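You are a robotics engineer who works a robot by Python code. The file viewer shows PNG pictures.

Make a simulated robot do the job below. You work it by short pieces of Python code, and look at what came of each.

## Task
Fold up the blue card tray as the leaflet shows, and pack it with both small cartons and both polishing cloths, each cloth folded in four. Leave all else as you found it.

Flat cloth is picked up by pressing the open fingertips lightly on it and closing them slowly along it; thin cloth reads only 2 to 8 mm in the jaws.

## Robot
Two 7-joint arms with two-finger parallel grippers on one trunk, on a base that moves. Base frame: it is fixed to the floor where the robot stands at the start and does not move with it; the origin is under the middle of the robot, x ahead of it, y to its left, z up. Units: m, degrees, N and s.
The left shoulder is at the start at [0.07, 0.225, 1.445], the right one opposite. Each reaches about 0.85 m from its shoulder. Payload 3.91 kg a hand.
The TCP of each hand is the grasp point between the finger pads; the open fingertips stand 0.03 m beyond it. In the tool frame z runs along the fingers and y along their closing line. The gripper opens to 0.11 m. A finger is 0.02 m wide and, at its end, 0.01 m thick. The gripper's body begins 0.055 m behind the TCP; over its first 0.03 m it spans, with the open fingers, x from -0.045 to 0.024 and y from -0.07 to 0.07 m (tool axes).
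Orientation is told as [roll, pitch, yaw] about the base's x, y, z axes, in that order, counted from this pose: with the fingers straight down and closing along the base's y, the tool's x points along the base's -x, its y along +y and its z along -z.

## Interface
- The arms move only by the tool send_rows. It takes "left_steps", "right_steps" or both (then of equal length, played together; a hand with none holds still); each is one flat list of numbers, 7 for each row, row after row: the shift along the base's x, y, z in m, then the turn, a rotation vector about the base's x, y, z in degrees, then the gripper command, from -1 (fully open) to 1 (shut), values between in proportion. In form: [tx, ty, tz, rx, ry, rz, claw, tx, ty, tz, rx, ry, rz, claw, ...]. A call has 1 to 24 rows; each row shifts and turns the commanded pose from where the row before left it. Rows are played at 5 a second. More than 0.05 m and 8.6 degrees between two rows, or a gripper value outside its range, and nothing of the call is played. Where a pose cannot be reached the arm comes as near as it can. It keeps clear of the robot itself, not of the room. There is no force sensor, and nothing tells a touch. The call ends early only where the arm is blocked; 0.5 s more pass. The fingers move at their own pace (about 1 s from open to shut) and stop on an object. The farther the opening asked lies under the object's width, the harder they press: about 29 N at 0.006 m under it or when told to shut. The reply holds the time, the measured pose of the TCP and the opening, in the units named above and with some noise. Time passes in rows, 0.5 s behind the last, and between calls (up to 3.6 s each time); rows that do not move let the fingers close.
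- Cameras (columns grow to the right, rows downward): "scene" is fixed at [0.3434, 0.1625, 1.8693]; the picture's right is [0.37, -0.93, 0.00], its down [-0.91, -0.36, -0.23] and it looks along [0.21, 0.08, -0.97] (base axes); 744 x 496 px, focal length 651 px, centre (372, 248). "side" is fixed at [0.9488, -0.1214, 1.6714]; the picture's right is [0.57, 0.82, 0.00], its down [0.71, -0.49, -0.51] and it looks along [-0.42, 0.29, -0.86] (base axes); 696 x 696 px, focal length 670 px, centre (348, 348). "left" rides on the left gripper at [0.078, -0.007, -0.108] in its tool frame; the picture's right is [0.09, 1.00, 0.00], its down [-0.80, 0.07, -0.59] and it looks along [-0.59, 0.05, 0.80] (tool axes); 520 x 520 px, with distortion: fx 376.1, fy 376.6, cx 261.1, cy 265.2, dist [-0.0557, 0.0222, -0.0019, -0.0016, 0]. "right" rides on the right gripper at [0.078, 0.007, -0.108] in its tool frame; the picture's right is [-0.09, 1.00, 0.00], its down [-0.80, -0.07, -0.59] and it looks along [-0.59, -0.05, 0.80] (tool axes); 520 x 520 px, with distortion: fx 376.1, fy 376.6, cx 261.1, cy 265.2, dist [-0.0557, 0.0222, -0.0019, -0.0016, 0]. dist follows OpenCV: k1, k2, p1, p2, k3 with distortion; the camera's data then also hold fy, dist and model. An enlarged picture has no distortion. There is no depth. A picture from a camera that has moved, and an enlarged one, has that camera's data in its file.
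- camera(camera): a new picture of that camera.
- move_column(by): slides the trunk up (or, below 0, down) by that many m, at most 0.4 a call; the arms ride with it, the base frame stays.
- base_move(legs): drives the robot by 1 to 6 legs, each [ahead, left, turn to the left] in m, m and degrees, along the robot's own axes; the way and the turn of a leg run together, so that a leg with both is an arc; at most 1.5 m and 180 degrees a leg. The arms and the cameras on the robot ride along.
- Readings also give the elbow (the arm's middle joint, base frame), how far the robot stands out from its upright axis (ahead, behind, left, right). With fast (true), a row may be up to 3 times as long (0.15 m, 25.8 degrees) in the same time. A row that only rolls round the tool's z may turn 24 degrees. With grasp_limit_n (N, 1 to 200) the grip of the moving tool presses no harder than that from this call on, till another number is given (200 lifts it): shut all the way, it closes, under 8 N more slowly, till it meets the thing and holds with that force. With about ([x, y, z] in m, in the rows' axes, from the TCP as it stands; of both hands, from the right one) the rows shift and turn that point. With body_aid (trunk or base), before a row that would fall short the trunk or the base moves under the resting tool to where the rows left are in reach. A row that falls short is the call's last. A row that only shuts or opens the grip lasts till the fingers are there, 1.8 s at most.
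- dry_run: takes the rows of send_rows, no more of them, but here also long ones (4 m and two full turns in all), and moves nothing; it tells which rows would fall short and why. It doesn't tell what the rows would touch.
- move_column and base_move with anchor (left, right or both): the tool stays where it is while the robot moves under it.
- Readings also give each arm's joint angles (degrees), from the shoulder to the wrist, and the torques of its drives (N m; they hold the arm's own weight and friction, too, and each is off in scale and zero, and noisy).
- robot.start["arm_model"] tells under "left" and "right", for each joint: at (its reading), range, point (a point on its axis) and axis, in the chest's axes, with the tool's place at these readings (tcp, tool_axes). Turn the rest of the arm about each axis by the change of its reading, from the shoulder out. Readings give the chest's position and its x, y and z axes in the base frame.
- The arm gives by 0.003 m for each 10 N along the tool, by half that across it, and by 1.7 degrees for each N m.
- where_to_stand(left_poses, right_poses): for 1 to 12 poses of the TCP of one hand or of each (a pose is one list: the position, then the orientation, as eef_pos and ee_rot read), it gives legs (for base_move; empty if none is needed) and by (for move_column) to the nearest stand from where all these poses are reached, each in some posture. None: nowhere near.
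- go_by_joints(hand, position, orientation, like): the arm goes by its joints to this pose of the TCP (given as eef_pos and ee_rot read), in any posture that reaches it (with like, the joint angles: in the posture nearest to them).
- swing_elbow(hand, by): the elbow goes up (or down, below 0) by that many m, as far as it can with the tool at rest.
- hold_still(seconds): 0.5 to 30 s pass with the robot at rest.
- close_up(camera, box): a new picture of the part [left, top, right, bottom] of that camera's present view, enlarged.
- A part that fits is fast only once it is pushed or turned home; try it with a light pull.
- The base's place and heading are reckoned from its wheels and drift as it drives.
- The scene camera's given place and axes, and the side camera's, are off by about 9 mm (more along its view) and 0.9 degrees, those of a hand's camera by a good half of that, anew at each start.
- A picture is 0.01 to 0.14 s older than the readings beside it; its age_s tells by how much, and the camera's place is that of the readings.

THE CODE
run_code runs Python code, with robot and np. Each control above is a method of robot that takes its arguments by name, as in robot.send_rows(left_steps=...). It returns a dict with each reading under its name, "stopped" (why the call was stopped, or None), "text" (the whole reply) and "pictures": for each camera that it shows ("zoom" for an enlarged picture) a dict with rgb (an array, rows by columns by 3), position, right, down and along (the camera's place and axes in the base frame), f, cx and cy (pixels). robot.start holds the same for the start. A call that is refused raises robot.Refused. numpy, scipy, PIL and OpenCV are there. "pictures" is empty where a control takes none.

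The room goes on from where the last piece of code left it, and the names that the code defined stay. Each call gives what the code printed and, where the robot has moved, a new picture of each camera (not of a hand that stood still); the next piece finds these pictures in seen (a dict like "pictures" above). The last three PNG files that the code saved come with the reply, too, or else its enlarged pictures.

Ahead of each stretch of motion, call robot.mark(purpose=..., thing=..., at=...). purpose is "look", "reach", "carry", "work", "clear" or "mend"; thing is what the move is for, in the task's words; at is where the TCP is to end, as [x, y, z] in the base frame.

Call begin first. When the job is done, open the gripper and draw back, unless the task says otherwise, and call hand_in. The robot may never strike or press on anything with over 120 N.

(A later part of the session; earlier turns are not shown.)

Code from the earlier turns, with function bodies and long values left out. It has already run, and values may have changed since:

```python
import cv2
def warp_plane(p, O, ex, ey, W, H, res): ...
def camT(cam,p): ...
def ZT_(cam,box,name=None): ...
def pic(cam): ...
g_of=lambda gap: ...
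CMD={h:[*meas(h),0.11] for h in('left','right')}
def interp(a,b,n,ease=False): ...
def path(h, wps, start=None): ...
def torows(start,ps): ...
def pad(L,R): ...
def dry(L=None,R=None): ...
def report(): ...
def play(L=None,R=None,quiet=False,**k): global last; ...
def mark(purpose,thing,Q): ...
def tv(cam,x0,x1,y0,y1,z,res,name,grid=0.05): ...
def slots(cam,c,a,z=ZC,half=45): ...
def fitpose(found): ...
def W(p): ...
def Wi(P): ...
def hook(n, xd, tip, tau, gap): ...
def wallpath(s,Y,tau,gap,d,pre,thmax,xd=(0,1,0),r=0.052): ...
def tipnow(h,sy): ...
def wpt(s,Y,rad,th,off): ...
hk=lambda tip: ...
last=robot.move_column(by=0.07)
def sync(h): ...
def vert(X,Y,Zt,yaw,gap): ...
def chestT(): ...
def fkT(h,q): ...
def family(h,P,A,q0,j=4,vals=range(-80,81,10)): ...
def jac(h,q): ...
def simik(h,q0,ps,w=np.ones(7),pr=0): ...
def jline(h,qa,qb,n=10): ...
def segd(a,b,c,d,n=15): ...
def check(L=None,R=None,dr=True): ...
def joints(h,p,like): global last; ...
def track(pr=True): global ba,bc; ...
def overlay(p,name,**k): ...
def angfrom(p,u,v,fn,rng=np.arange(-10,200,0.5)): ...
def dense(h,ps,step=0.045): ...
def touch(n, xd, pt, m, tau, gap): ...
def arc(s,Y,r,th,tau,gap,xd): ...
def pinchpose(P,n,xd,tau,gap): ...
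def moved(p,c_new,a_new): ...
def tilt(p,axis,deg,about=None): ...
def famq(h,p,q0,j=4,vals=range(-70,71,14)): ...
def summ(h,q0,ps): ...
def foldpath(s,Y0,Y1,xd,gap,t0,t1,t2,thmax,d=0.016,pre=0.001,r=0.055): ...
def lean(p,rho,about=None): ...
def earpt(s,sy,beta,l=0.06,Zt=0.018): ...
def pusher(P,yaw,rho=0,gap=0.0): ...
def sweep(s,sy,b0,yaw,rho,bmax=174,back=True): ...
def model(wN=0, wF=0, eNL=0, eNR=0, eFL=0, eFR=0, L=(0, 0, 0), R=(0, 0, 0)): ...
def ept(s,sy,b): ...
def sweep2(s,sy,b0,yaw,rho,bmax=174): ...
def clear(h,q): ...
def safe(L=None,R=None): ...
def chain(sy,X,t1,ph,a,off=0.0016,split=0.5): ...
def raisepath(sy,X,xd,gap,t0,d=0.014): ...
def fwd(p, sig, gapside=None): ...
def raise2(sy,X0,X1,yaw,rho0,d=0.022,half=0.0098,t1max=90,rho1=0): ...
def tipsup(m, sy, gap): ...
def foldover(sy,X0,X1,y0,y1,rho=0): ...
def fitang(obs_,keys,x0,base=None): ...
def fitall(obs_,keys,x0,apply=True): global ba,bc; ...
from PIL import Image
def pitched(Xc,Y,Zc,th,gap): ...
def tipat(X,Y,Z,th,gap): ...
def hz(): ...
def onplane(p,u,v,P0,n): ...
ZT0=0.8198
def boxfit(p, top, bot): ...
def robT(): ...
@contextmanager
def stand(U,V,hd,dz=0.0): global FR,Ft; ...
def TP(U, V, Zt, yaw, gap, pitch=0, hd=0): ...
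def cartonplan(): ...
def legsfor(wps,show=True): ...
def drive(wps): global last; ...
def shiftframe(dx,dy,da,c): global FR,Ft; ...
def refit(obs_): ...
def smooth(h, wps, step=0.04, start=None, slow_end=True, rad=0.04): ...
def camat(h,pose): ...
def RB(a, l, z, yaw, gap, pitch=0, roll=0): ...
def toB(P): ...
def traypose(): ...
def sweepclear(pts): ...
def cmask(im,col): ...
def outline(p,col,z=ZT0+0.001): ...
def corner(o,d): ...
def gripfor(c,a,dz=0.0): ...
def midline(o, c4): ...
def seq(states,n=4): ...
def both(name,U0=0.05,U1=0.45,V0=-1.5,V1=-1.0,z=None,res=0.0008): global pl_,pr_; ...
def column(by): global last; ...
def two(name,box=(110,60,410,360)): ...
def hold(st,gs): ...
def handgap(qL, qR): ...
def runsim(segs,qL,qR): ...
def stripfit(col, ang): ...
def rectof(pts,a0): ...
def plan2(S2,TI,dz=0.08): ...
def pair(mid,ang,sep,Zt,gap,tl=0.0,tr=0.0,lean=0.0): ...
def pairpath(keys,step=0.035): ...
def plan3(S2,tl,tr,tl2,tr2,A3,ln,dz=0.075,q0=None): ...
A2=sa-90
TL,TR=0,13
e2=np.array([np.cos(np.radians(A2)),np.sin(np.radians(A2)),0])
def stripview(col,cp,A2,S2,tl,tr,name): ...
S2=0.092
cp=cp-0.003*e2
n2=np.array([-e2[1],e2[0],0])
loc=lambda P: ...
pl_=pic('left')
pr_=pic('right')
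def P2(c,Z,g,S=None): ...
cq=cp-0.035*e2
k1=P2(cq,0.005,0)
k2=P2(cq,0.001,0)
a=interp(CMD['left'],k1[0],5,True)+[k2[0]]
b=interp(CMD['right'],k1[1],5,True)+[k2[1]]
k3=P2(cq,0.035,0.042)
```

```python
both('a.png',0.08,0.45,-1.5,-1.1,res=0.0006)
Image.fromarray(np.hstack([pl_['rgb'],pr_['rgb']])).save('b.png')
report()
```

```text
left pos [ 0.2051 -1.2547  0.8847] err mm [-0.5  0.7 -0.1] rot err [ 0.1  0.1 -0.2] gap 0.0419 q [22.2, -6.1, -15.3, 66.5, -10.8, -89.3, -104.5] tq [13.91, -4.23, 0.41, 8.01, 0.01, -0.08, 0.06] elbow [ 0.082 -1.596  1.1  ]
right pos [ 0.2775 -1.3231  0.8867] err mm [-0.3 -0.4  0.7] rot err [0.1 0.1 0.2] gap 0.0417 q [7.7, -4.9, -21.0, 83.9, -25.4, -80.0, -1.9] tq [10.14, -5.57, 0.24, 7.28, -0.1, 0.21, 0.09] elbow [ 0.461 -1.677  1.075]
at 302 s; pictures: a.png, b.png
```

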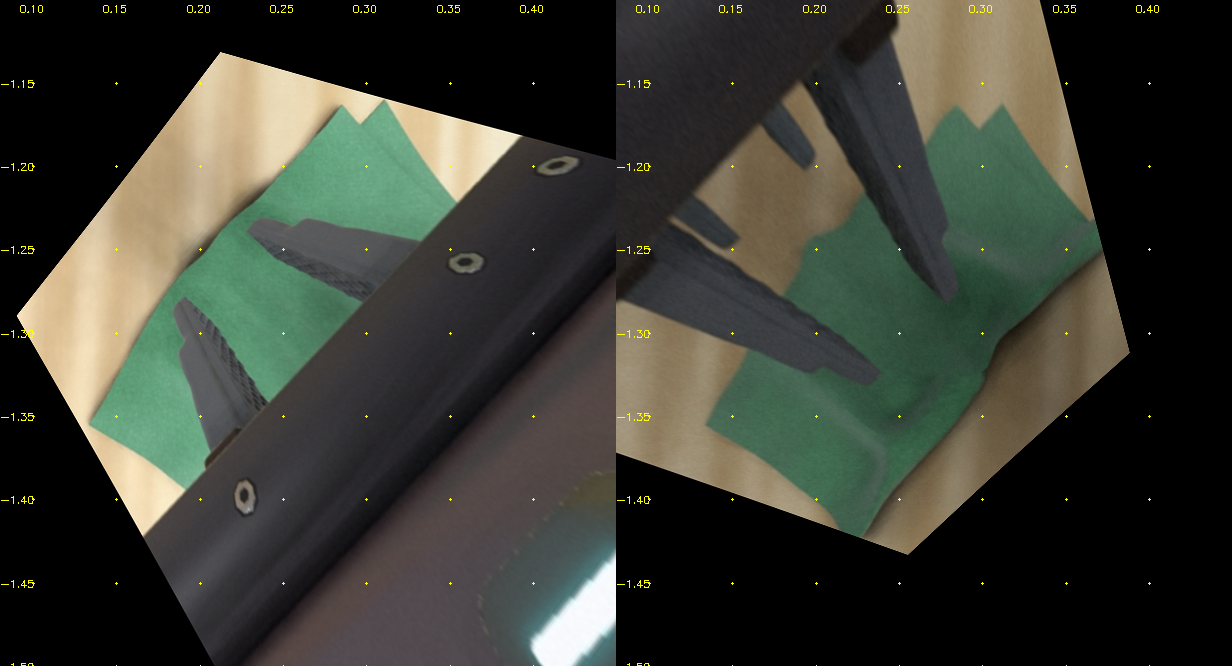

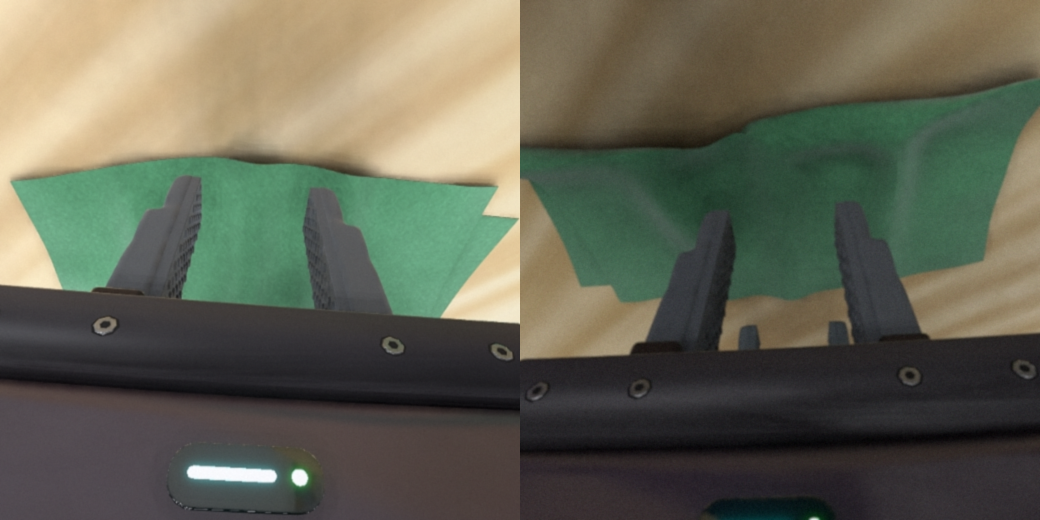

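```python
def sview(c,ang,name,e0=-0.1,e1=0.12,n0=-0.17,n1=0.17,z=0.002,res=0.0004,pics=None):
    e=np.array([np.cos(np.radians(ang)),np.sin(np.radians(ang)),0]);n=np.array([-e[1],e[0],0]);ims=[]
    for p in (pics or [pic('left'),pic('right')]):
        O=np.array([c[0],c[1],ZT0+z])+e*e0+n*n1;w,h=int((e1-e0)/res),int((n1-n0)/res);im=warp_plane(p,O,e,-n,w,h,res).copy()
        for a in np.arange(np.ceil(e0/0.02)*0.02,e1,0.02):
            for b in np.arange(np.ceil(n0/0.02)*0.02,n1,0.02): cv2.circle(im,(int((a-e0)/res),int((n1-b)/res)),1,(255,255,0),-1)
            cv2.putText(im,'%d'%round(a*1000),(int((a-e0)/res)-10,12),0,0.35,(255,255,0))
        for b in np.arange(np.ceil(n0/0.02)*0.02,n1,0.02): cv2.putText(im,'%d'%round(b*1000),(0,int((n1-b)/res)+4),0,0.35,(255,255,0))
        ims.append(im)
    Image.fromarray(np.hstack(ims)).save(name)
sview(cq,-43,'a.png')
mf=cq+0.05*e2+0.003*n2
app=pairpath([(cq,-43,0.092,0.035,0.042,0,13),(cq+0.005*e2,-35,0.13,0.042,0.044,0,9),(cq+0.025*e2,0,0.20,0.05,0.044,0,2),(mf,47,0.205,0.035,0.044)],0.03)
dn=pairpath([(mf,47,0.205,0.035,0.044),(mf,47,0.205,0.0,0.044)],0.03)
up=pairpath([(mf,47,0.205,0.0,0),(mf-0.02*e2,47,0.205,0.04,0),(mf-0.07*e2,47,0.205,0.10,0),(mf-0.105*e2,47,0.205,0.135,0)],0.03)
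runsim([('app',app),('dn',dn),('up',up)],last['left_joint angles'],last['right_joint angles'])
print(len(app[0]))
```

```text
app gap 0.027 cam [np.int64(0), np.int64(0)]
  L q0 [  22   -6  -15   66  -11  -89 -104] end [  1   3 -34  95  34 -95 -42] J2 -6..3 J6 -95..-90 J5 -10..34 margin 17 clear 0.25 step 5
  R q0 [  8  -5 -21  84 -25 -80  -2] end [ 37  -2 -19  48 -58 -78 -64] J2 -8..-2 J6 -94..-78 J5 -58..-28 margin 15 clear 0.16 step 4
dn gap 0.080 cam [np.int64(0), np.int64(0)]
  L q0 [  1   3 -34  95  34 -95 -42] end [  0  -1 -31  89  33 -88 -44] J2 -1..2 J6 -93..-88 J5 33..34 margin 22 clear 0.38 step 2
  R q0 [ 37  -2 -19  48 -58 -78 -64] end [ 38  -1 -26  42 -50 -71 -69] J2 -1..-1 J6 -76..-71 J5 -56..-50 margin 22 clear 0.17 step 3
up gap 0.081 cam [np.int64(0), np.int64(0)]
  L q0 [  0  -1 -31  89  33 -88 -44] end [  12    6  -22   99   30 -111  -49] J2 0..6 J6 -111..-91 J5 30..33 margin 4 clear 0.26 step 3
  R q0 [ 38  -1 -26  42 -50 -71 -69] end [ 60 -14 -16  23 -45 -81 -74] J2 -14..-2 J6 -82..-73 J5 -55..-45 margin 9 clear 0.13 step 5
17
at 302 s; pictures: a.png
```

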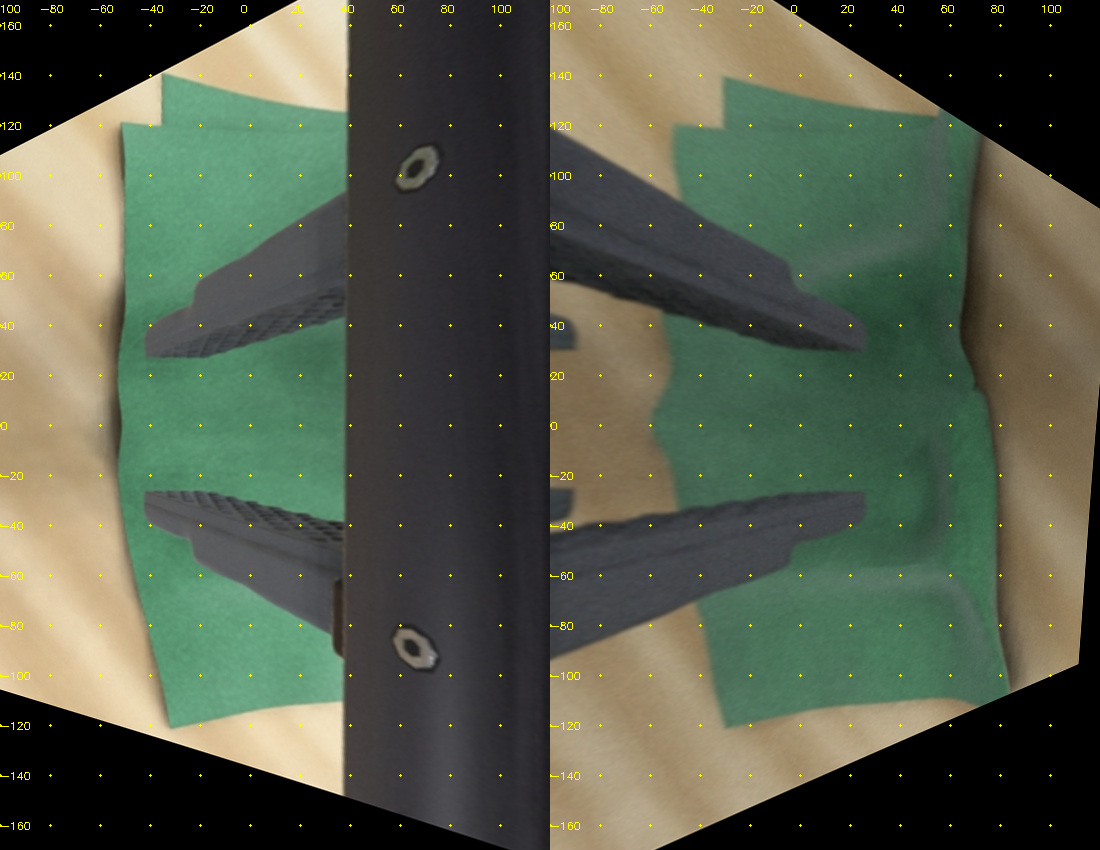

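```python
mf=cq+0.055*e2+0.005*n2;AF=50.5;SF=0.20
app=pairpath([(cq,-43,0.092,0.035,0.042,0,13),(cq+0.005*e2,-35,0.13,0.042,0.044,0,9),(cq+0.025*e2,0,0.20,0.05,0.044,0,2),(mf,AF,SF,0.028,0.044)],0.03)
app[1][0][0][2]+=0.0015
safe(*app)
mark('mend','green polishing cloth',app[1][-1][0])
play(*app)
sview(cq,-43,'a.png')
Image.fromarray(np.hstack([pic('left')['rgb'],pic('right')['rgb']])).save('b.png')
```

```text
left n 18 clear 0.250 table 0.183 end q [  1.   2. -36.  93.  36. -94. -39.] elbow [ 0.05 -1.7   1.07] margin [ 67.  17. 111.  51.  48.  20.  69.] maxstep 5.0 cam []
right n 18 clear 0.165 table 0.188 end q [ 38.  -1. -21.  46. -58. -76. -67.] elbow [ 0.48 -1.54  1.14] margin [ 74.  15. 126.  44.  26.  21. 105.] maxstep 4.0 cam []
t 305.8
left pos [ 0.2195 -1.3972  0.8783] err mm [0.2 0.6 0.5] rot err [-0.   0.4  0.3] gap 0.0438 q [2.5, 2.2, -38.1, 92.3, 43.0, -94.2, -42.6] tq [8.42, -4.53, 0.91, 7.3, -0.07, -0.08, -0.01] elbow [ 0.044 -1.696  1.069]
right pos [ 0.3464 -1.2438  0.8777] err mm [-0.1 -0.3 -0.1] rot err [-0.3 -0.   0.3] gap 0.0437 q [37.4, -1.3, -20.7, 46.9, -58.6, -76.6, -66.9] tq [16.59, -2.63, 1.8, 6.58, -0.08, 0.02, 0.1] elbow [ 0.483 -1.539  1.142]
at 306 s; pictures: scene, right, left, side, a.png, b.png
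```

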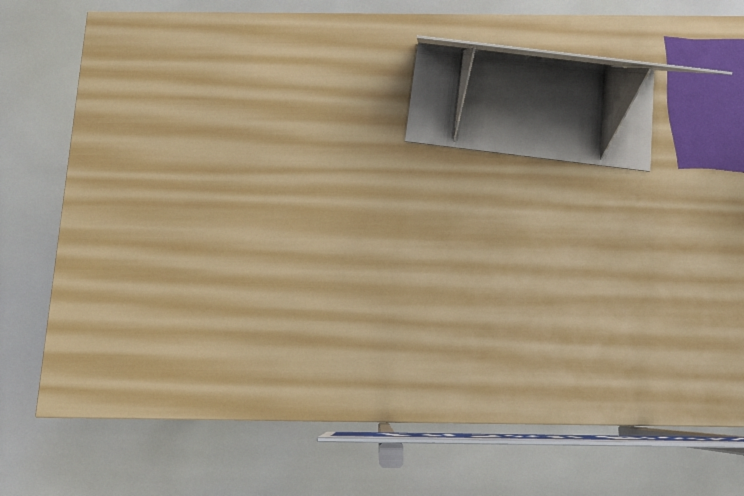

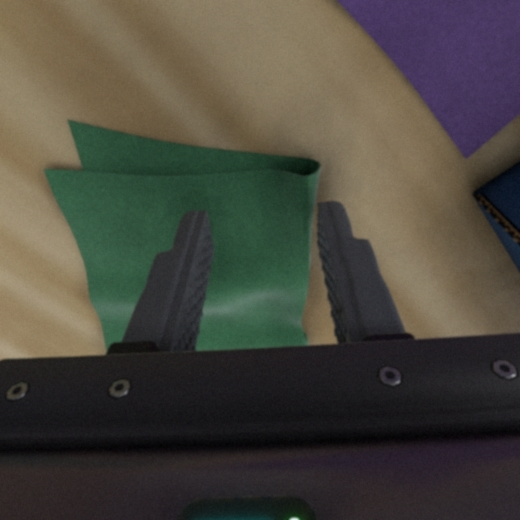

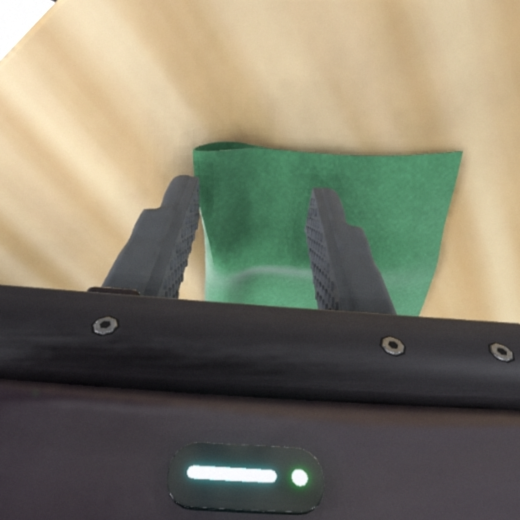

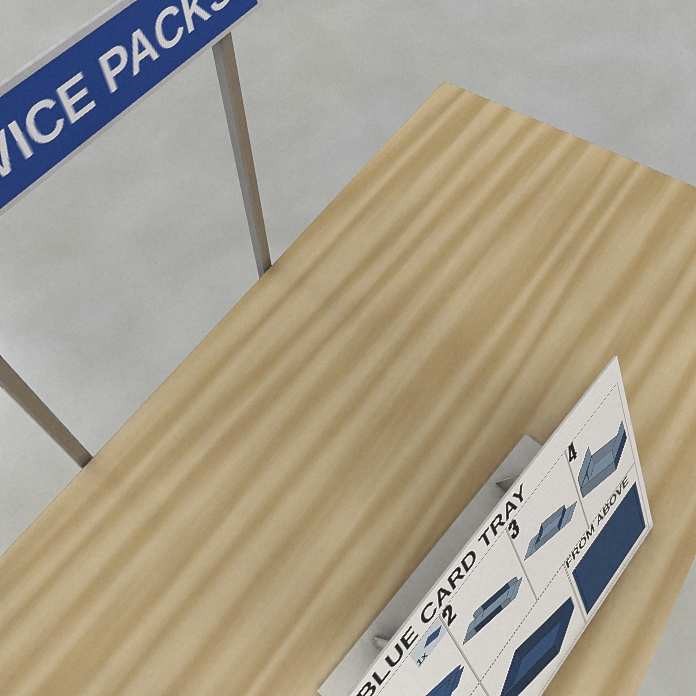

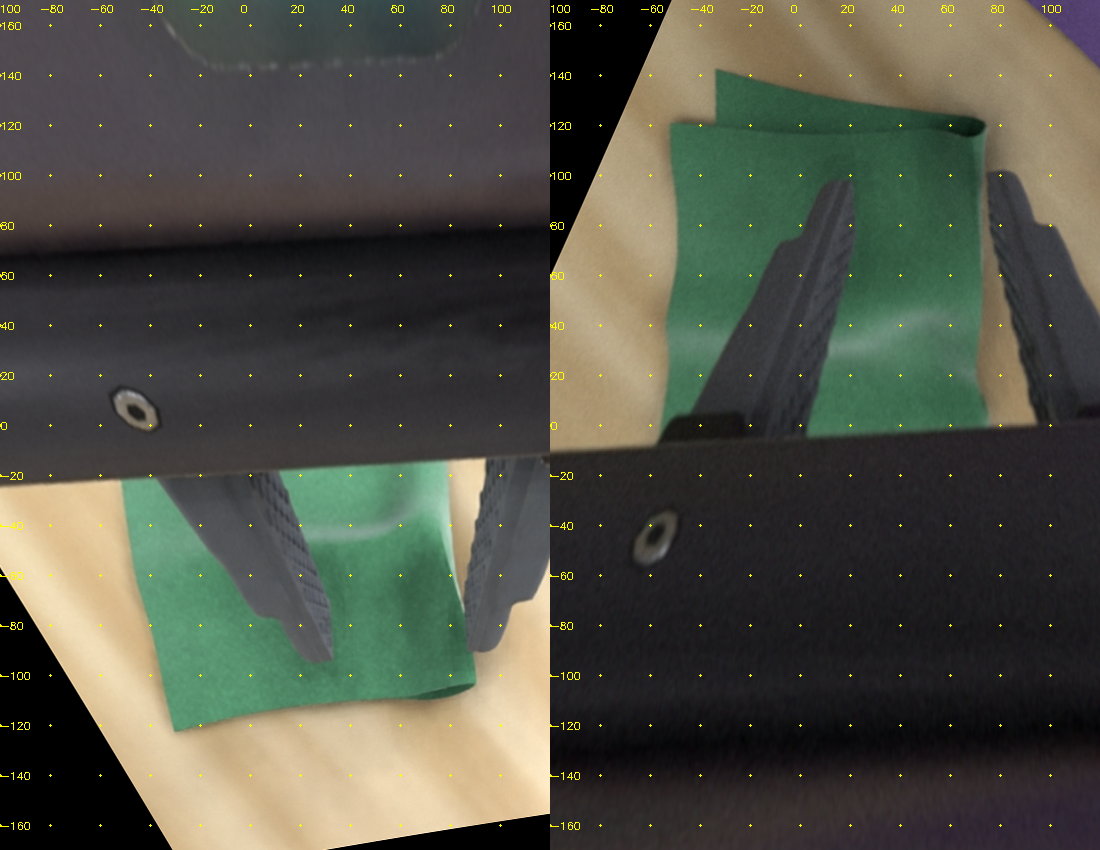

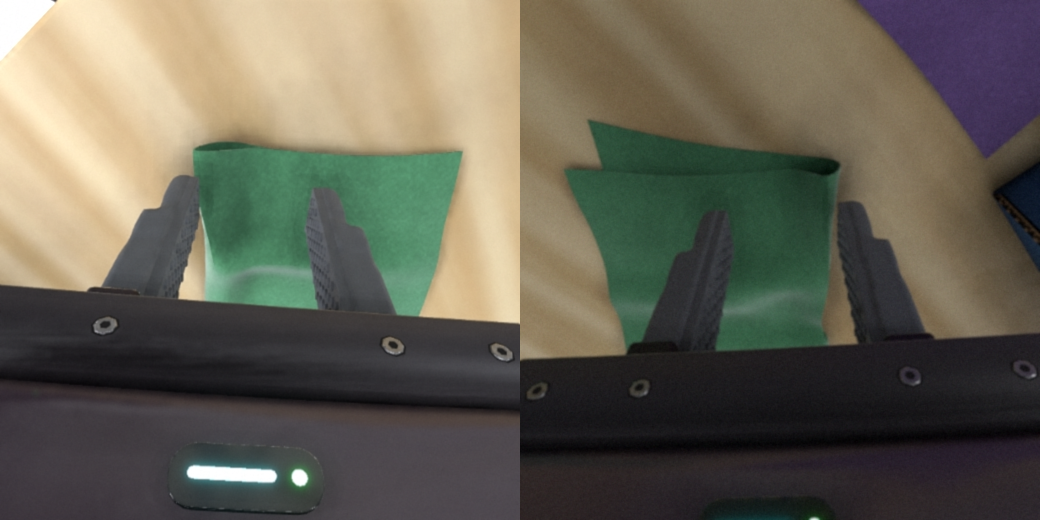

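```python
AF=49.0
def hp(i,e,n,Z,g,ang=None):
    s=pair([0,0],AF if ang is None else ang,0,Z,g)[i];s[0][:2]+=(cq+e*e2+n*n2)[:2];return s
Ld=[hp(0,e,n,Z,g) for e,n,Z,g in[(0.068,-0.092,0.022,0.038),(0.076,-0.088,0.013,0.031),(0.078,-0.088,0.006,0.031),(0.078,-0.088,0.002,0.031),(0.078,-0.088,0.0,0.031)]]
Rd=[hp(1,e,n,Z,g) for e,n,Z,g in[(0.054,0.104,0.022,0.040),(0.059,0.102,0.013,0.037),(0.060,0.102,0.006,0.037),(0.060,0.102,0.002,0.037),(0.060,0.102,0.0,0.037)]]
safe(Ld,Rd)
mark('mend','green polishing cloth',Rd[-1][0])
play(Ld,Rd)
two('a.png')
```

```text
left n 5 clear 0.373 table 0.160 end q [  1.  -2. -36.  87.  41. -88. -44.] elbow [ 0.07 -1.7   1.07] margin [ 67.  21. 110.  53.  42.  23. 128.] maxstep 2.0 cam []
right n 5 clear 0.171 table 0.160 end q [ 36.   0. -25.  45. -53. -72. -68.] elbow [ 0.49 -1.54  1.14] margin [102.  22. 122.  43.  27.  40. 104.] maxstep 2.0 cam []
t 307.0
left pos [ 0.2362 -1.404   0.8518] err mm [-0.1  0.4  2. ] rot err [-0.1  0.1  0.1] gap 0.0309 q [0.9, -1.6, -36.8, 87.3, 41.0, -88.7, -43.7] tq [6.93, -4.22, -0.18, 5.94, -0.08, -0.02, 0.01] elbow [ 0.063 -1.705  1.07 ]
right pos [ 0.3525 -1.2531  0.852 ] err mm [-0.2 -0.   2.2] rot err [-0.1 -0.   0.2] gap 0.0367 q [35.8, 0.5, -24.4, 46.3, -54.5, -72.3, -67.6] tq [13.86, -2.21, 1.73, 5.9, -0.32, -0.06, 0.13] elbow [ 0.49  -1.546  1.136]
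at 307 s; pictures: scene, right, left, side, a.png
```

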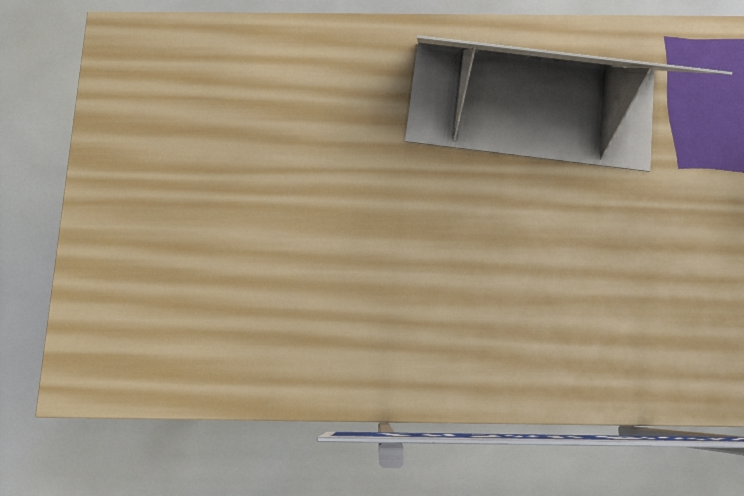

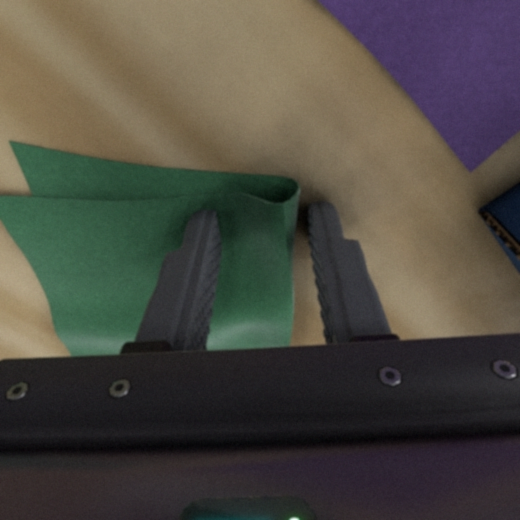

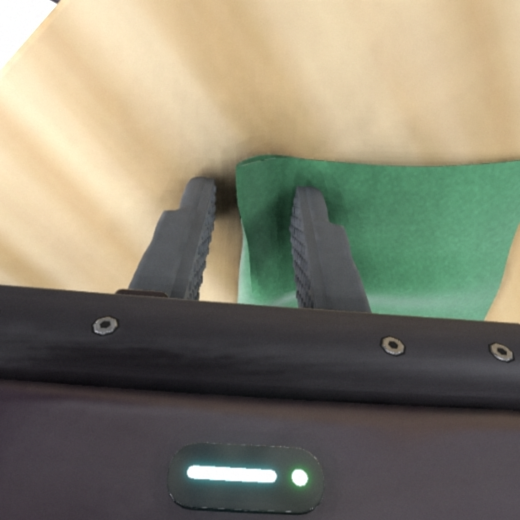

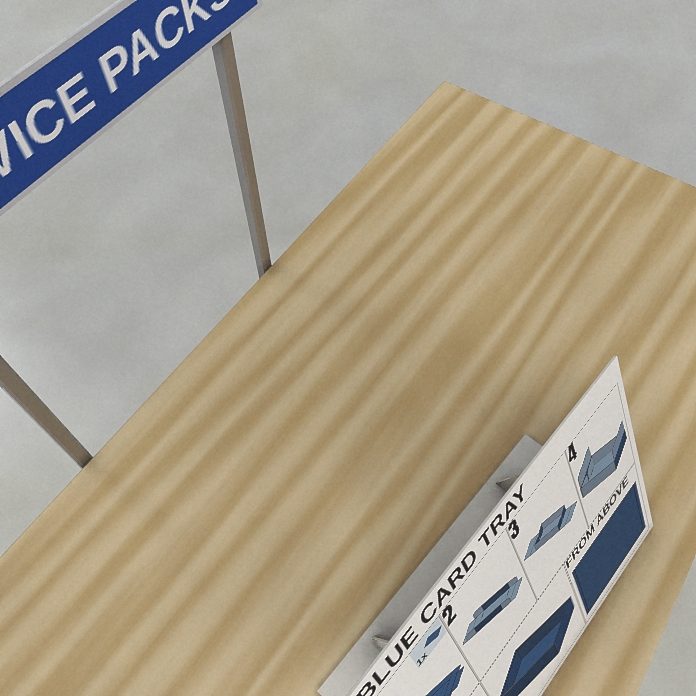

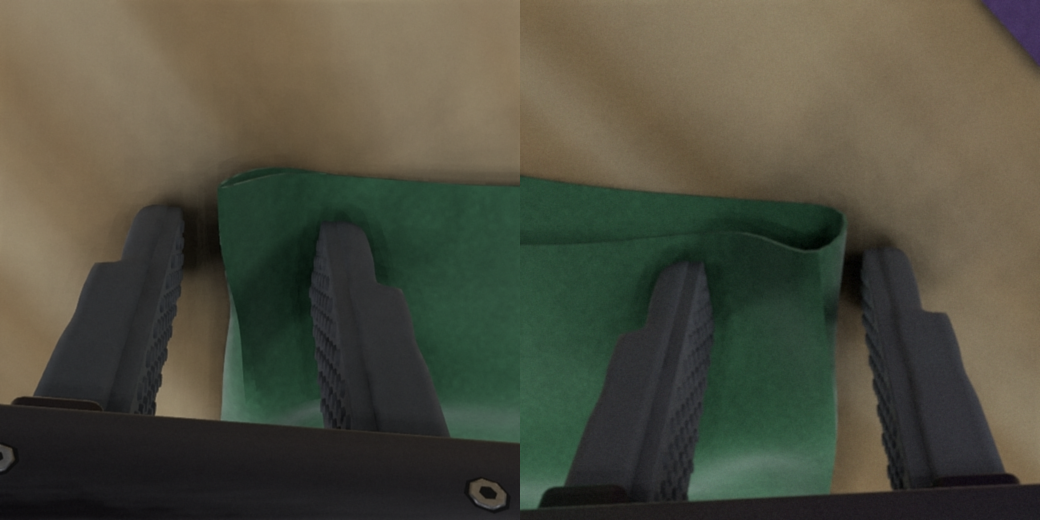

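```python
fr=np.array([1,2,3,4,5,6,6,6])/6
Lc=[hp(0,0.078,-0.088,0.0,0.031*(1-f)) for f in fr]
Rc=[hp(1,0.060+0.009*f,0.102,0.0,0.037*(1-f)) for f in fr]
play(Lc,Rc)
two('a.png')
```

```text
t 308.6
left pos [ 0.2369 -1.4042  0.8517] err mm [0.6 0.2 1.9] rot err [0.1 0.3 0. ] gap 0.0023 q [1.1, -1.5, -37.2, 87.2, 41.1, -88.6, -43.4] tq [6.43, -3.84, 0.52, 6.1, 0.1, 0.03, 0.01] elbow [ 0.062 -1.704  1.069]
right pos [ 0.3578 -1.2581  0.8539] err mm [-1.5  1.1  4.1] rot err [0.  0.4 0. ] gap 0.0081 q [34.3, 1.3, -23.2, 48.9, -56.4, -72.9, -66.3] tq [10.98, -0.72, 1.5, 3.45, -0.29, -0.5, 0.08] elbow [ 0.495 -1.552  1.131]
at 309 s; pictures: scene, right, left, side, a.png
```

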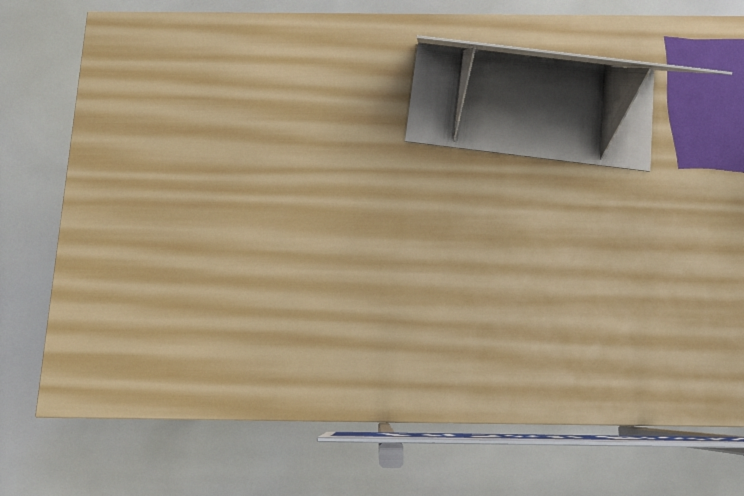

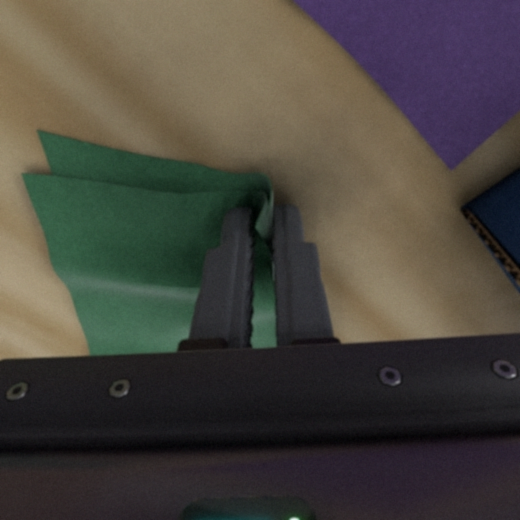

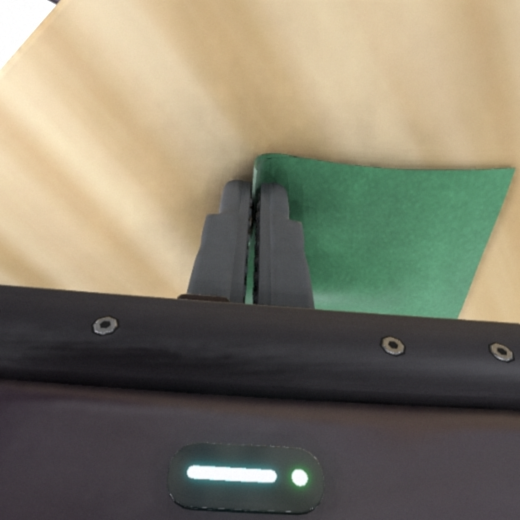

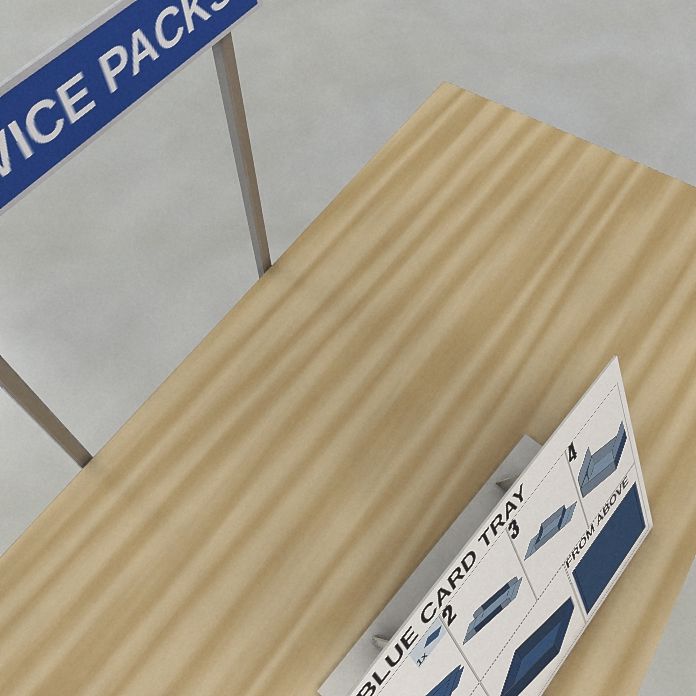

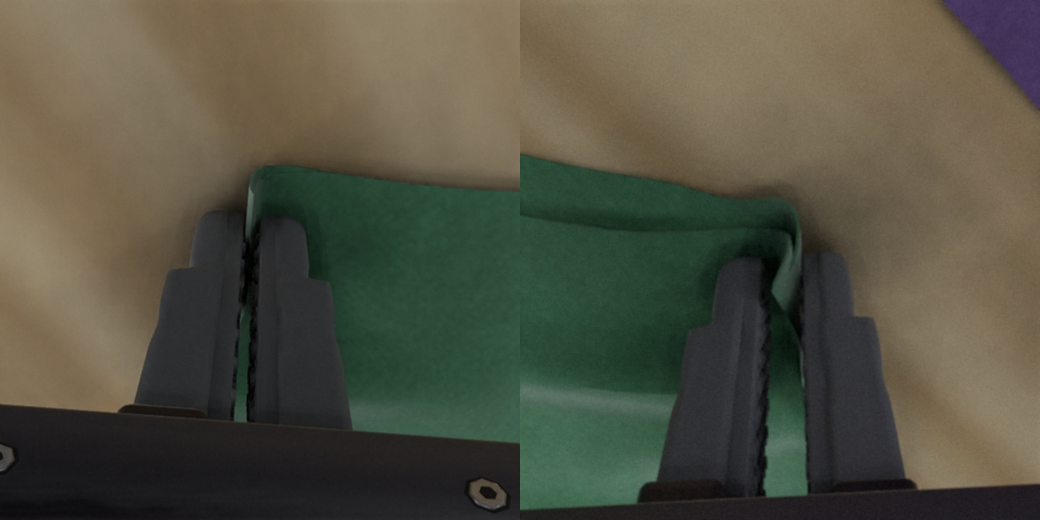

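```python
sview(cq,-43,'a.png')
Image.fromarray(np.hstack([ZT_('left',[200,120,320,260])['rgb'],ZT_('right',[190,140,330,280])['rgb']]) if False else ZT_('right',[190,140,330,280])['rgb']).save('b.png')
```

```text
at 309 s; pictures: a.png, b.png
```

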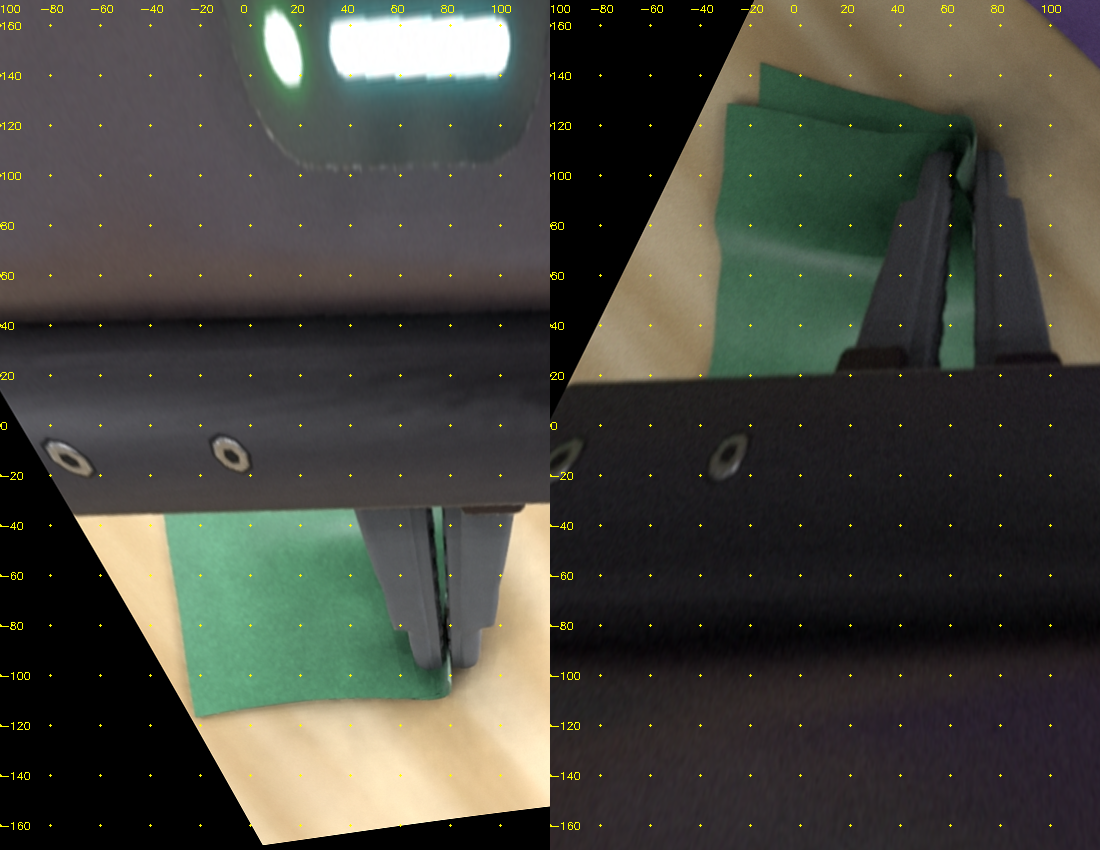

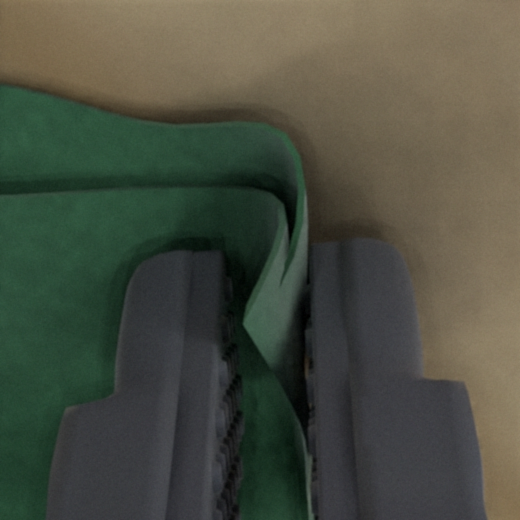

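```python
pL,pR=CMD['left'][0],CMD['right'][0];m0=(pL+pR)/2;m0[2]=0;d_=pR-pL;S0=np.hypot(*d_[:2]);A0=np.degrees(np.arctan2(d_[1],d_[0]));print(m0,S0,A0,(m0-cq)@e2,(m0-cq)@n2)
def en(e,n): return cq+e*e2+n*n2
for nn,ee,A_ in[(0.007,0.065,49),(-0.02,0.075,49),(-0.03,0.08,49),(-0.02,0.075,45)]:
    dr=np.array([np.sin(np.radians(A_)),-np.cos(np.radians(A_)),0]);s0=en(ee,nn)
    up=pairpath([(m0,A0,S0,0.0,0),(m0-0.005*e2,A0,S0+0.004,0.05,0),(s0,A_,S0+0.012,0.128,0,4,0)],0.03)
    lay=pairpath([(s0-d*dr,A_,S0+0.012,Z,0,t,0) for d,Z,t in[(0,.128,4),(.012,.105,3),(.04,.08,2),(.07,.052,0),(.098,.026,0),(.115,.012,0),(.125,.007,0)]],0.025)
    print('---',nn,ee,A_)
    runsim([('up',up),('lay',lay)],last['left_joint angles'],last['right_joint angles'])
    dry(up[0]+lay[0],up[1]+lay[1])
```

```text
[ 0.2978 -1.3318  0.    ] 0.1902130384595125 49.71198346744493 0.07349999999999987 0.007000000000000121
--- 0.007 0.065 49
up gap 0.061 cam [np.int64(0), np.int64(0)]
  L q0 [  1  -2 -37  87  41 -89 -43] end [   8   10  -44  109   44 -108  -38] J2 -1..10 J6 -108..-91 J5 42..44 margin 7 clear 0.37 step 4
  R q0 [ 34   1 -23  49 -56 -73 -66] end [  36  -16   11   60  -80 -110  -61] J2 -16..1 J6 -110..-75 J5 -80..-58 margin 4 clear 0.15 step 7
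lay gap 0.071 cam [np.int64(0), np.int64(0)]
  L q0 [   8   10  -44  109   44 -108  -38] end [  8  -4 -16  80  36 -88 -59] J2 -4..9 J6 -107..-88 J5 36..44 margin 8 clear 0.31 step 4
  R q0 [  36  -16   11   60  -80 -110  -61] end [  57  -20  -12    6    0  -65 -117] J2 -20..-6 J6 -103..-65 J5 -79..0 margin 3 clear 0.14 step 32
left hand would fall short: row 4, 5, 6, 7 (row 4: the arm would meet the robot's body; short by 0.011 m and 1.0 degrees; another posture of the arm reaches the last pose; with body_aid the robot looks for a place from which the rows are in reach)
right hand would fall short: row 15, 16, 17 (row 15: the arm is stretched; short by 0.005 m and 0.0 degrees; the last pose is in reach with the trunk moved by -0.1 m; with body_aid the robot looks for a place from which the rows are in reach)
--- -0.02 0.075 49
up gap 0.056 cam [np.int64(0), np.int64(0)]
  L q0 [  1  -2 -37  87  41 -89 -43] end [   4   14  -46  114   45 -108  -36] J2 -1..14 J6 -108..-91 J5 42..45 margin 7 clear 0.37 step 6
  R q0 [ 34   1 -23  49 -56 -73 -66] end [  29  -21   13   68  -80 -115  -64] J2 -21..1 J6 -115..-75 J5 -80..-58 margin 0 clear 0.16 step 10
lay gap 0.071 cam [np.int64(0), np.int64(0)]
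  L q0 [   4   14  -46  114   45 -108  -36] end [  3  -2 -16  86  38 -89 -61] J2 -2..13 J6 -107..-89 J5 38..45 margin 8 clear 0.32 step 4
  R q0 [  29  -21   13   68  -80 -115  -64] end [  56  -21  -14    6    0  -64 -115] J2 -21..-7 J6 -110..-64 J5 -80..0 margin 2 clear 0.17 step 33
left hand would fall short: row 4, 5, 6, 7 (row 4: the arm would meet the robot's body; short by 0.017 m and 1.0 degrees; another posture of the arm reaches the last pose; with body_aid the robot looks for a place from which the rows are in reach)
right hand would fall short: row 16, 17 (row 16: the arm would meet the robot's body; short by 0.013 m and 0.0 degrees; the last pose is in reach with the trunk moved by -0.05 m; with body_aid the robot looks for a place from which the rows are in reach)
--- -0.03 0.08 49
up gap 0.053 cam [np.int64(1), np.int64(0)]
  L q0 [  1  -2 -37  87  41 -89 -43] end [   3   16  -46  117   45 -108  -35] J2 -1..16 J6 -108..-91 J5 42..45 margin 7 clear 0.37 step 6
  R q0 [ 34   1 -23  49 -56 -73 -66] end [  27  -23   13   71  -80 -117  -64] J2 -23..1 J6 -117..-75 J5 -80..-58 margin -2 clear 0.17 step 10
lay gap 0.068 cam [np.int64(0), np.int64(0)]
  L q0 [   3   16  -46  117   45 -108  -35] end [  2  -1 -17  88  39 -89 -62] J2 -1..15 J6 -107..-89 J5 39..46 margin 8 clear 0.33 step 4
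  R q0 [  27  -23   13   71  -80 -117  -64] end [  54  -22  -15    8    0  -65 -114] J2 -22..-7 J6 -112..-63 J5 -81..-0 margin 1 clear 0.18 step 23
left hand would fall short: row 4, 5, 6, 7 (row 4: the arm would meet the robot's body; short by 0.021 m and 1.0 degrees; another posture of the arm reaches the last pose; with body_aid the robot looks for a place from which the rows are in reach)
right hand would fall short: row 15, 16, 17 (row 15: the arm can't take that pose from this posture; short by 0.008 m and 0.0 degrees; the last pose is in reach with the trunk moved by -0.15 m; with body_aid the robot looks for a place from which the rows are in reach)
--- -0.02 0.075 45
up gap 0.062 cam [np.int64(0), np.int64(0)]
  L q0 [  1  -2 -37  87  41 -89 -43] end [   3   13  -43  114   43 -108  -41] J2 -1..13 J6 -108..-91 J5 42..43 margin 7 clear 0.37 step 5
  R q0 [ 34   1 -23  49 -56 -73 -66] end [  28  -21   13   71  -78 -115  -62] J2 -21..1 J6 -115..-75 J5 -79..-58 margin -0 clear 0.16 step 10
lay gap 0.074 cam [np.int64(0), np.int64(0)]
  L q0 [   3   13  -43  114   43 -108  -41] end [  5  -2 -15  83  36 -89 -64] J2 -2..12 J6 -106..-89 J5 36..43 margin 9 clear 0.32 step 4
  R q0 [  28  -21   13   71  -78 -115  -62] end [  56  -20  -14    6    0  -64 -112] J2 -20..-6 J6 -111..-64 J5 -79..-0 margin 3 clear 0.17 step 27
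left hand would fall short: row 4, 5, 6, 7 (row 4: the arm would meet the robot's body; short by 0.011 m and 1.0 degrees; another posture of the arm reaches the last pose; with body_aid the robot looks for a place from which the rows are in reach)
right hand would fall short: row 16, 17 (row 16: the arm would meet the robot's body; short by 0.006 m and 0.0 degrees; the last pose is in reach with the trunk moved by -0.15 m; with body_aid the robot looks for a place from which the rows are in reach)
at 309 s; pictures: scene, side
```

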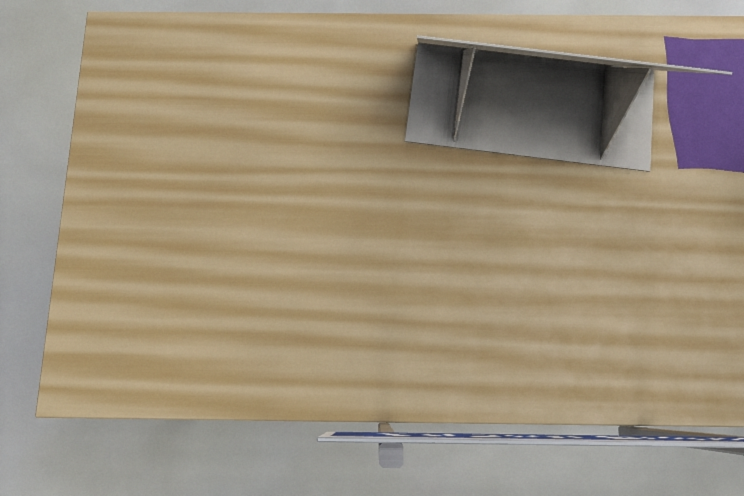

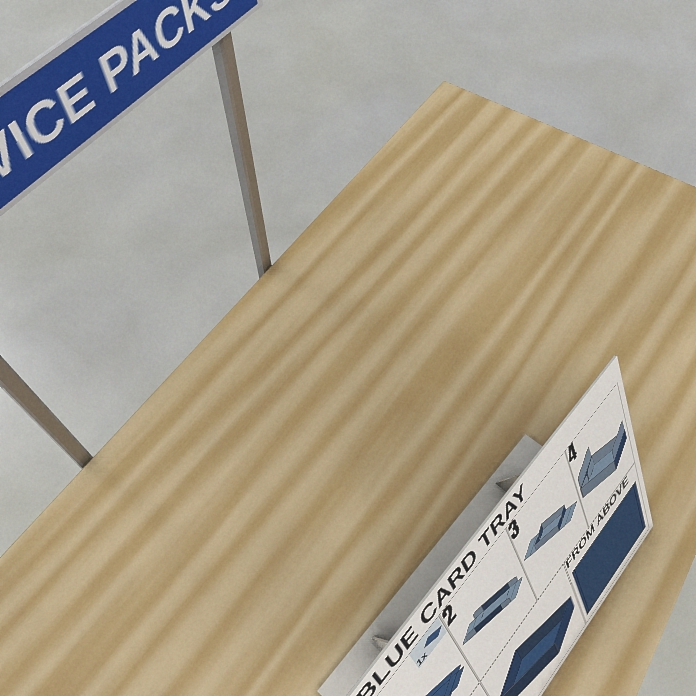

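```python
mark('mend','green polishing cloth',CMD['right'][0]+[0,0,0.125])
column(0.08)
print(CMD)
```

```text
stopped None chest [1.1084, -0.8511, 1.4453]
left pos [ 0.2365 -1.404   0.9268] err mm [0.6 0.2 1.9] rot err [0.  0.4 0.1] gap 0.0023 q [1.0, -1.7, -37.3, 86.9, 42.6, -88.4, -44.7] tq [8.27, -4.37, -0.18, 7.58, 0.11, -0.09, 0.03] elbow [ 0.064 -1.704  1.146]
right pos [ 0.3597 -1.2592  0.9262] err mm [-1.5  1.1  4.1] rot err [-0.3  0.3  0. ] gap 0.0022 q [33.7, 1.3, -23.0, 49.0, -55.3, -73.2, -67.6] tq [15.03, -2.47, 2.4, 6.75, -0.23, -0.14, 0.15] elbow [ 0.495 -1.555  1.206]
{'left': [array([ 0.2359, -1.4042,  0.9249]), array([[-0.6561, -0.7547,  0.    ],
       [-0.7547,  0.6561,  0.    ],
       [ 0.    ,  0.    , -1.    ]]), np.float64(0.0)], 'right': [array([ 0.3612, -1.2603,  0.9221]), array([[ 0.6561,  0.7547,  0.    ],
       [ 0.7547, -0.6561,  0.    ],
       [ 0.    ,  0.    , -1.    ]]), np.float64(0.0)]}
at 310 s; pictures: scene, right, left, side
```

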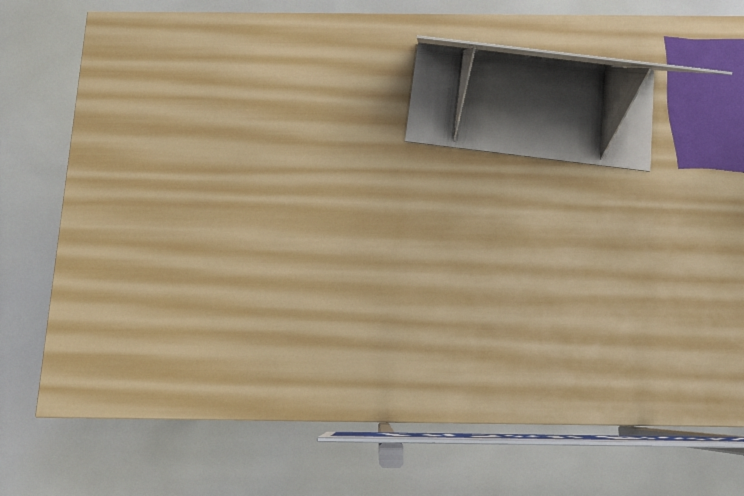

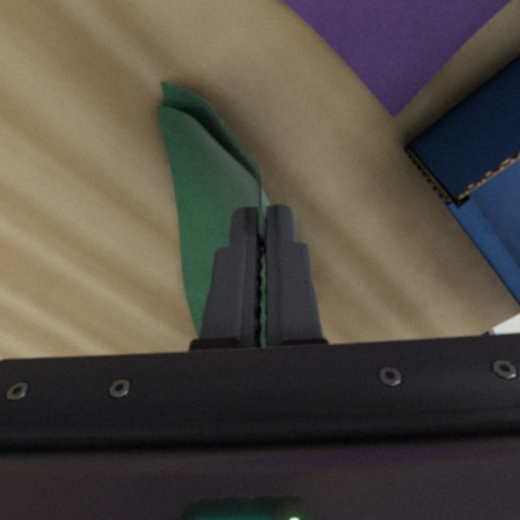

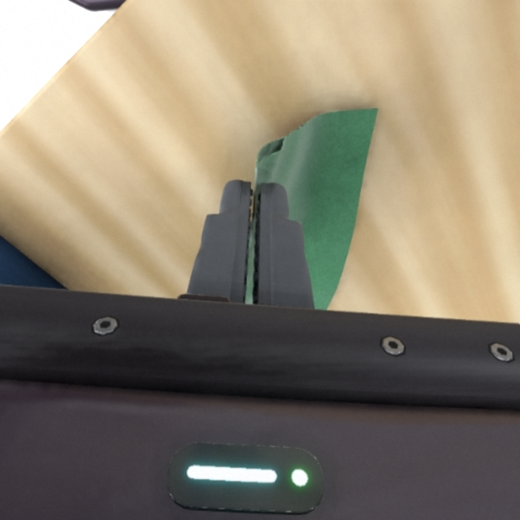

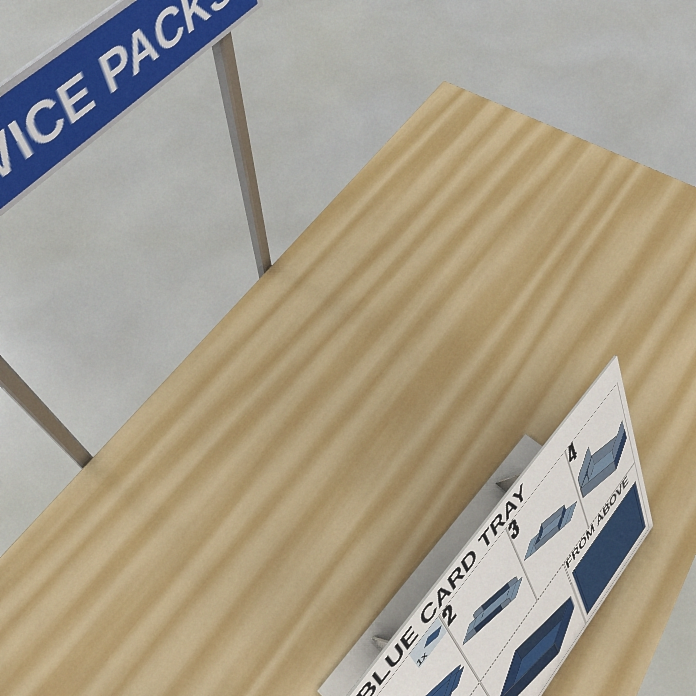

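```python
CMD['left'][0]=np.array([0.2363,-1.4044,0.9261]);CMD['right'][0]=np.array([0.3593,-1.2592,0.9261])
A_=47.0;S1=0.206
s0=en(0.105,0.005);dr=np.array([np.sin(np.radians(A_)),-np.cos(np.radians(A_)),0])
up=pairpath([(m0,A0,S0,0.0763,0),(m0+0.01*e2,48.5,S0+0.008,0.11,0),(s0,A_,S1,0.128,0)],0.025)
KL=[(0,.128),(.008,.108),(.035,.083),(.065,.055),(.092,.028),(.108,.014),(.115,.008)]
lay=pairpath([(s0-d*dr,A_,S1,Z,0) for d,Z in KL],0.025)
runsim([('up',up),('lay',lay)],last['left_joint angles'],last['right_joint angles'])
dry(up[0]+lay[0],up[1]+lay[1]);print(len(up[0]),[round(p[0][2]-ZT0-0.03,3) for p in lay[0]])
```

```text
up gap 0.065 cam [np.int64(0), np.int64(0)]
  L q0 [  1  -2 -37  87  43 -88 -45] end [  3   5 -47  98  46 -99 -40] J2 -1..5 J6 -99..-90 J5 43..46 margin 16 clear 0.38 step 3
  R q0 [ 34   1 -23  49 -55 -73 -68] end [ 27  -2  -5  62 -74 -90 -59] J2 -2..1 J6 -90..-75 J5 -74..-57 margin 10 clear 0.16 step 5
lay gap 0.075 cam [np.int64(0), np.int64(0)]
  L q0 [  3   5 -47  98  46 -99 -40] end [  5  -9 -14  70  29 -75 -55] J2 -9..4 J6 -96..-75 J5 29..45 margin 14 clear 0.34 step 4
  R q0 [ 27  -2  -5  62 -74 -90 -59] end [  49  -16  -13    8    0  -59 -118] J2 -16..2 J6 -86..-58 J5 -70..-0 margin 3 clear 0.15 step 33
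right hand would fall short: row 13, 14, 15 (row 13: the arm is stretched; short by 0.005 m and 0.0 degrees; the last pose is in reach with the trunk moved by -0.2 m; with body_aid the robot looks for a place from which the rows are in reach)
5 [np.float64(0.117), np.float64(0.105), np.float64(0.092), np.float64(0.08), np.float64(0.066), np.float64(0.052), np.float64(0.039), np.float64(0.026), np.float64(0.016), np.float64(0.008)]
at 310 s; pictures: scene, side
```

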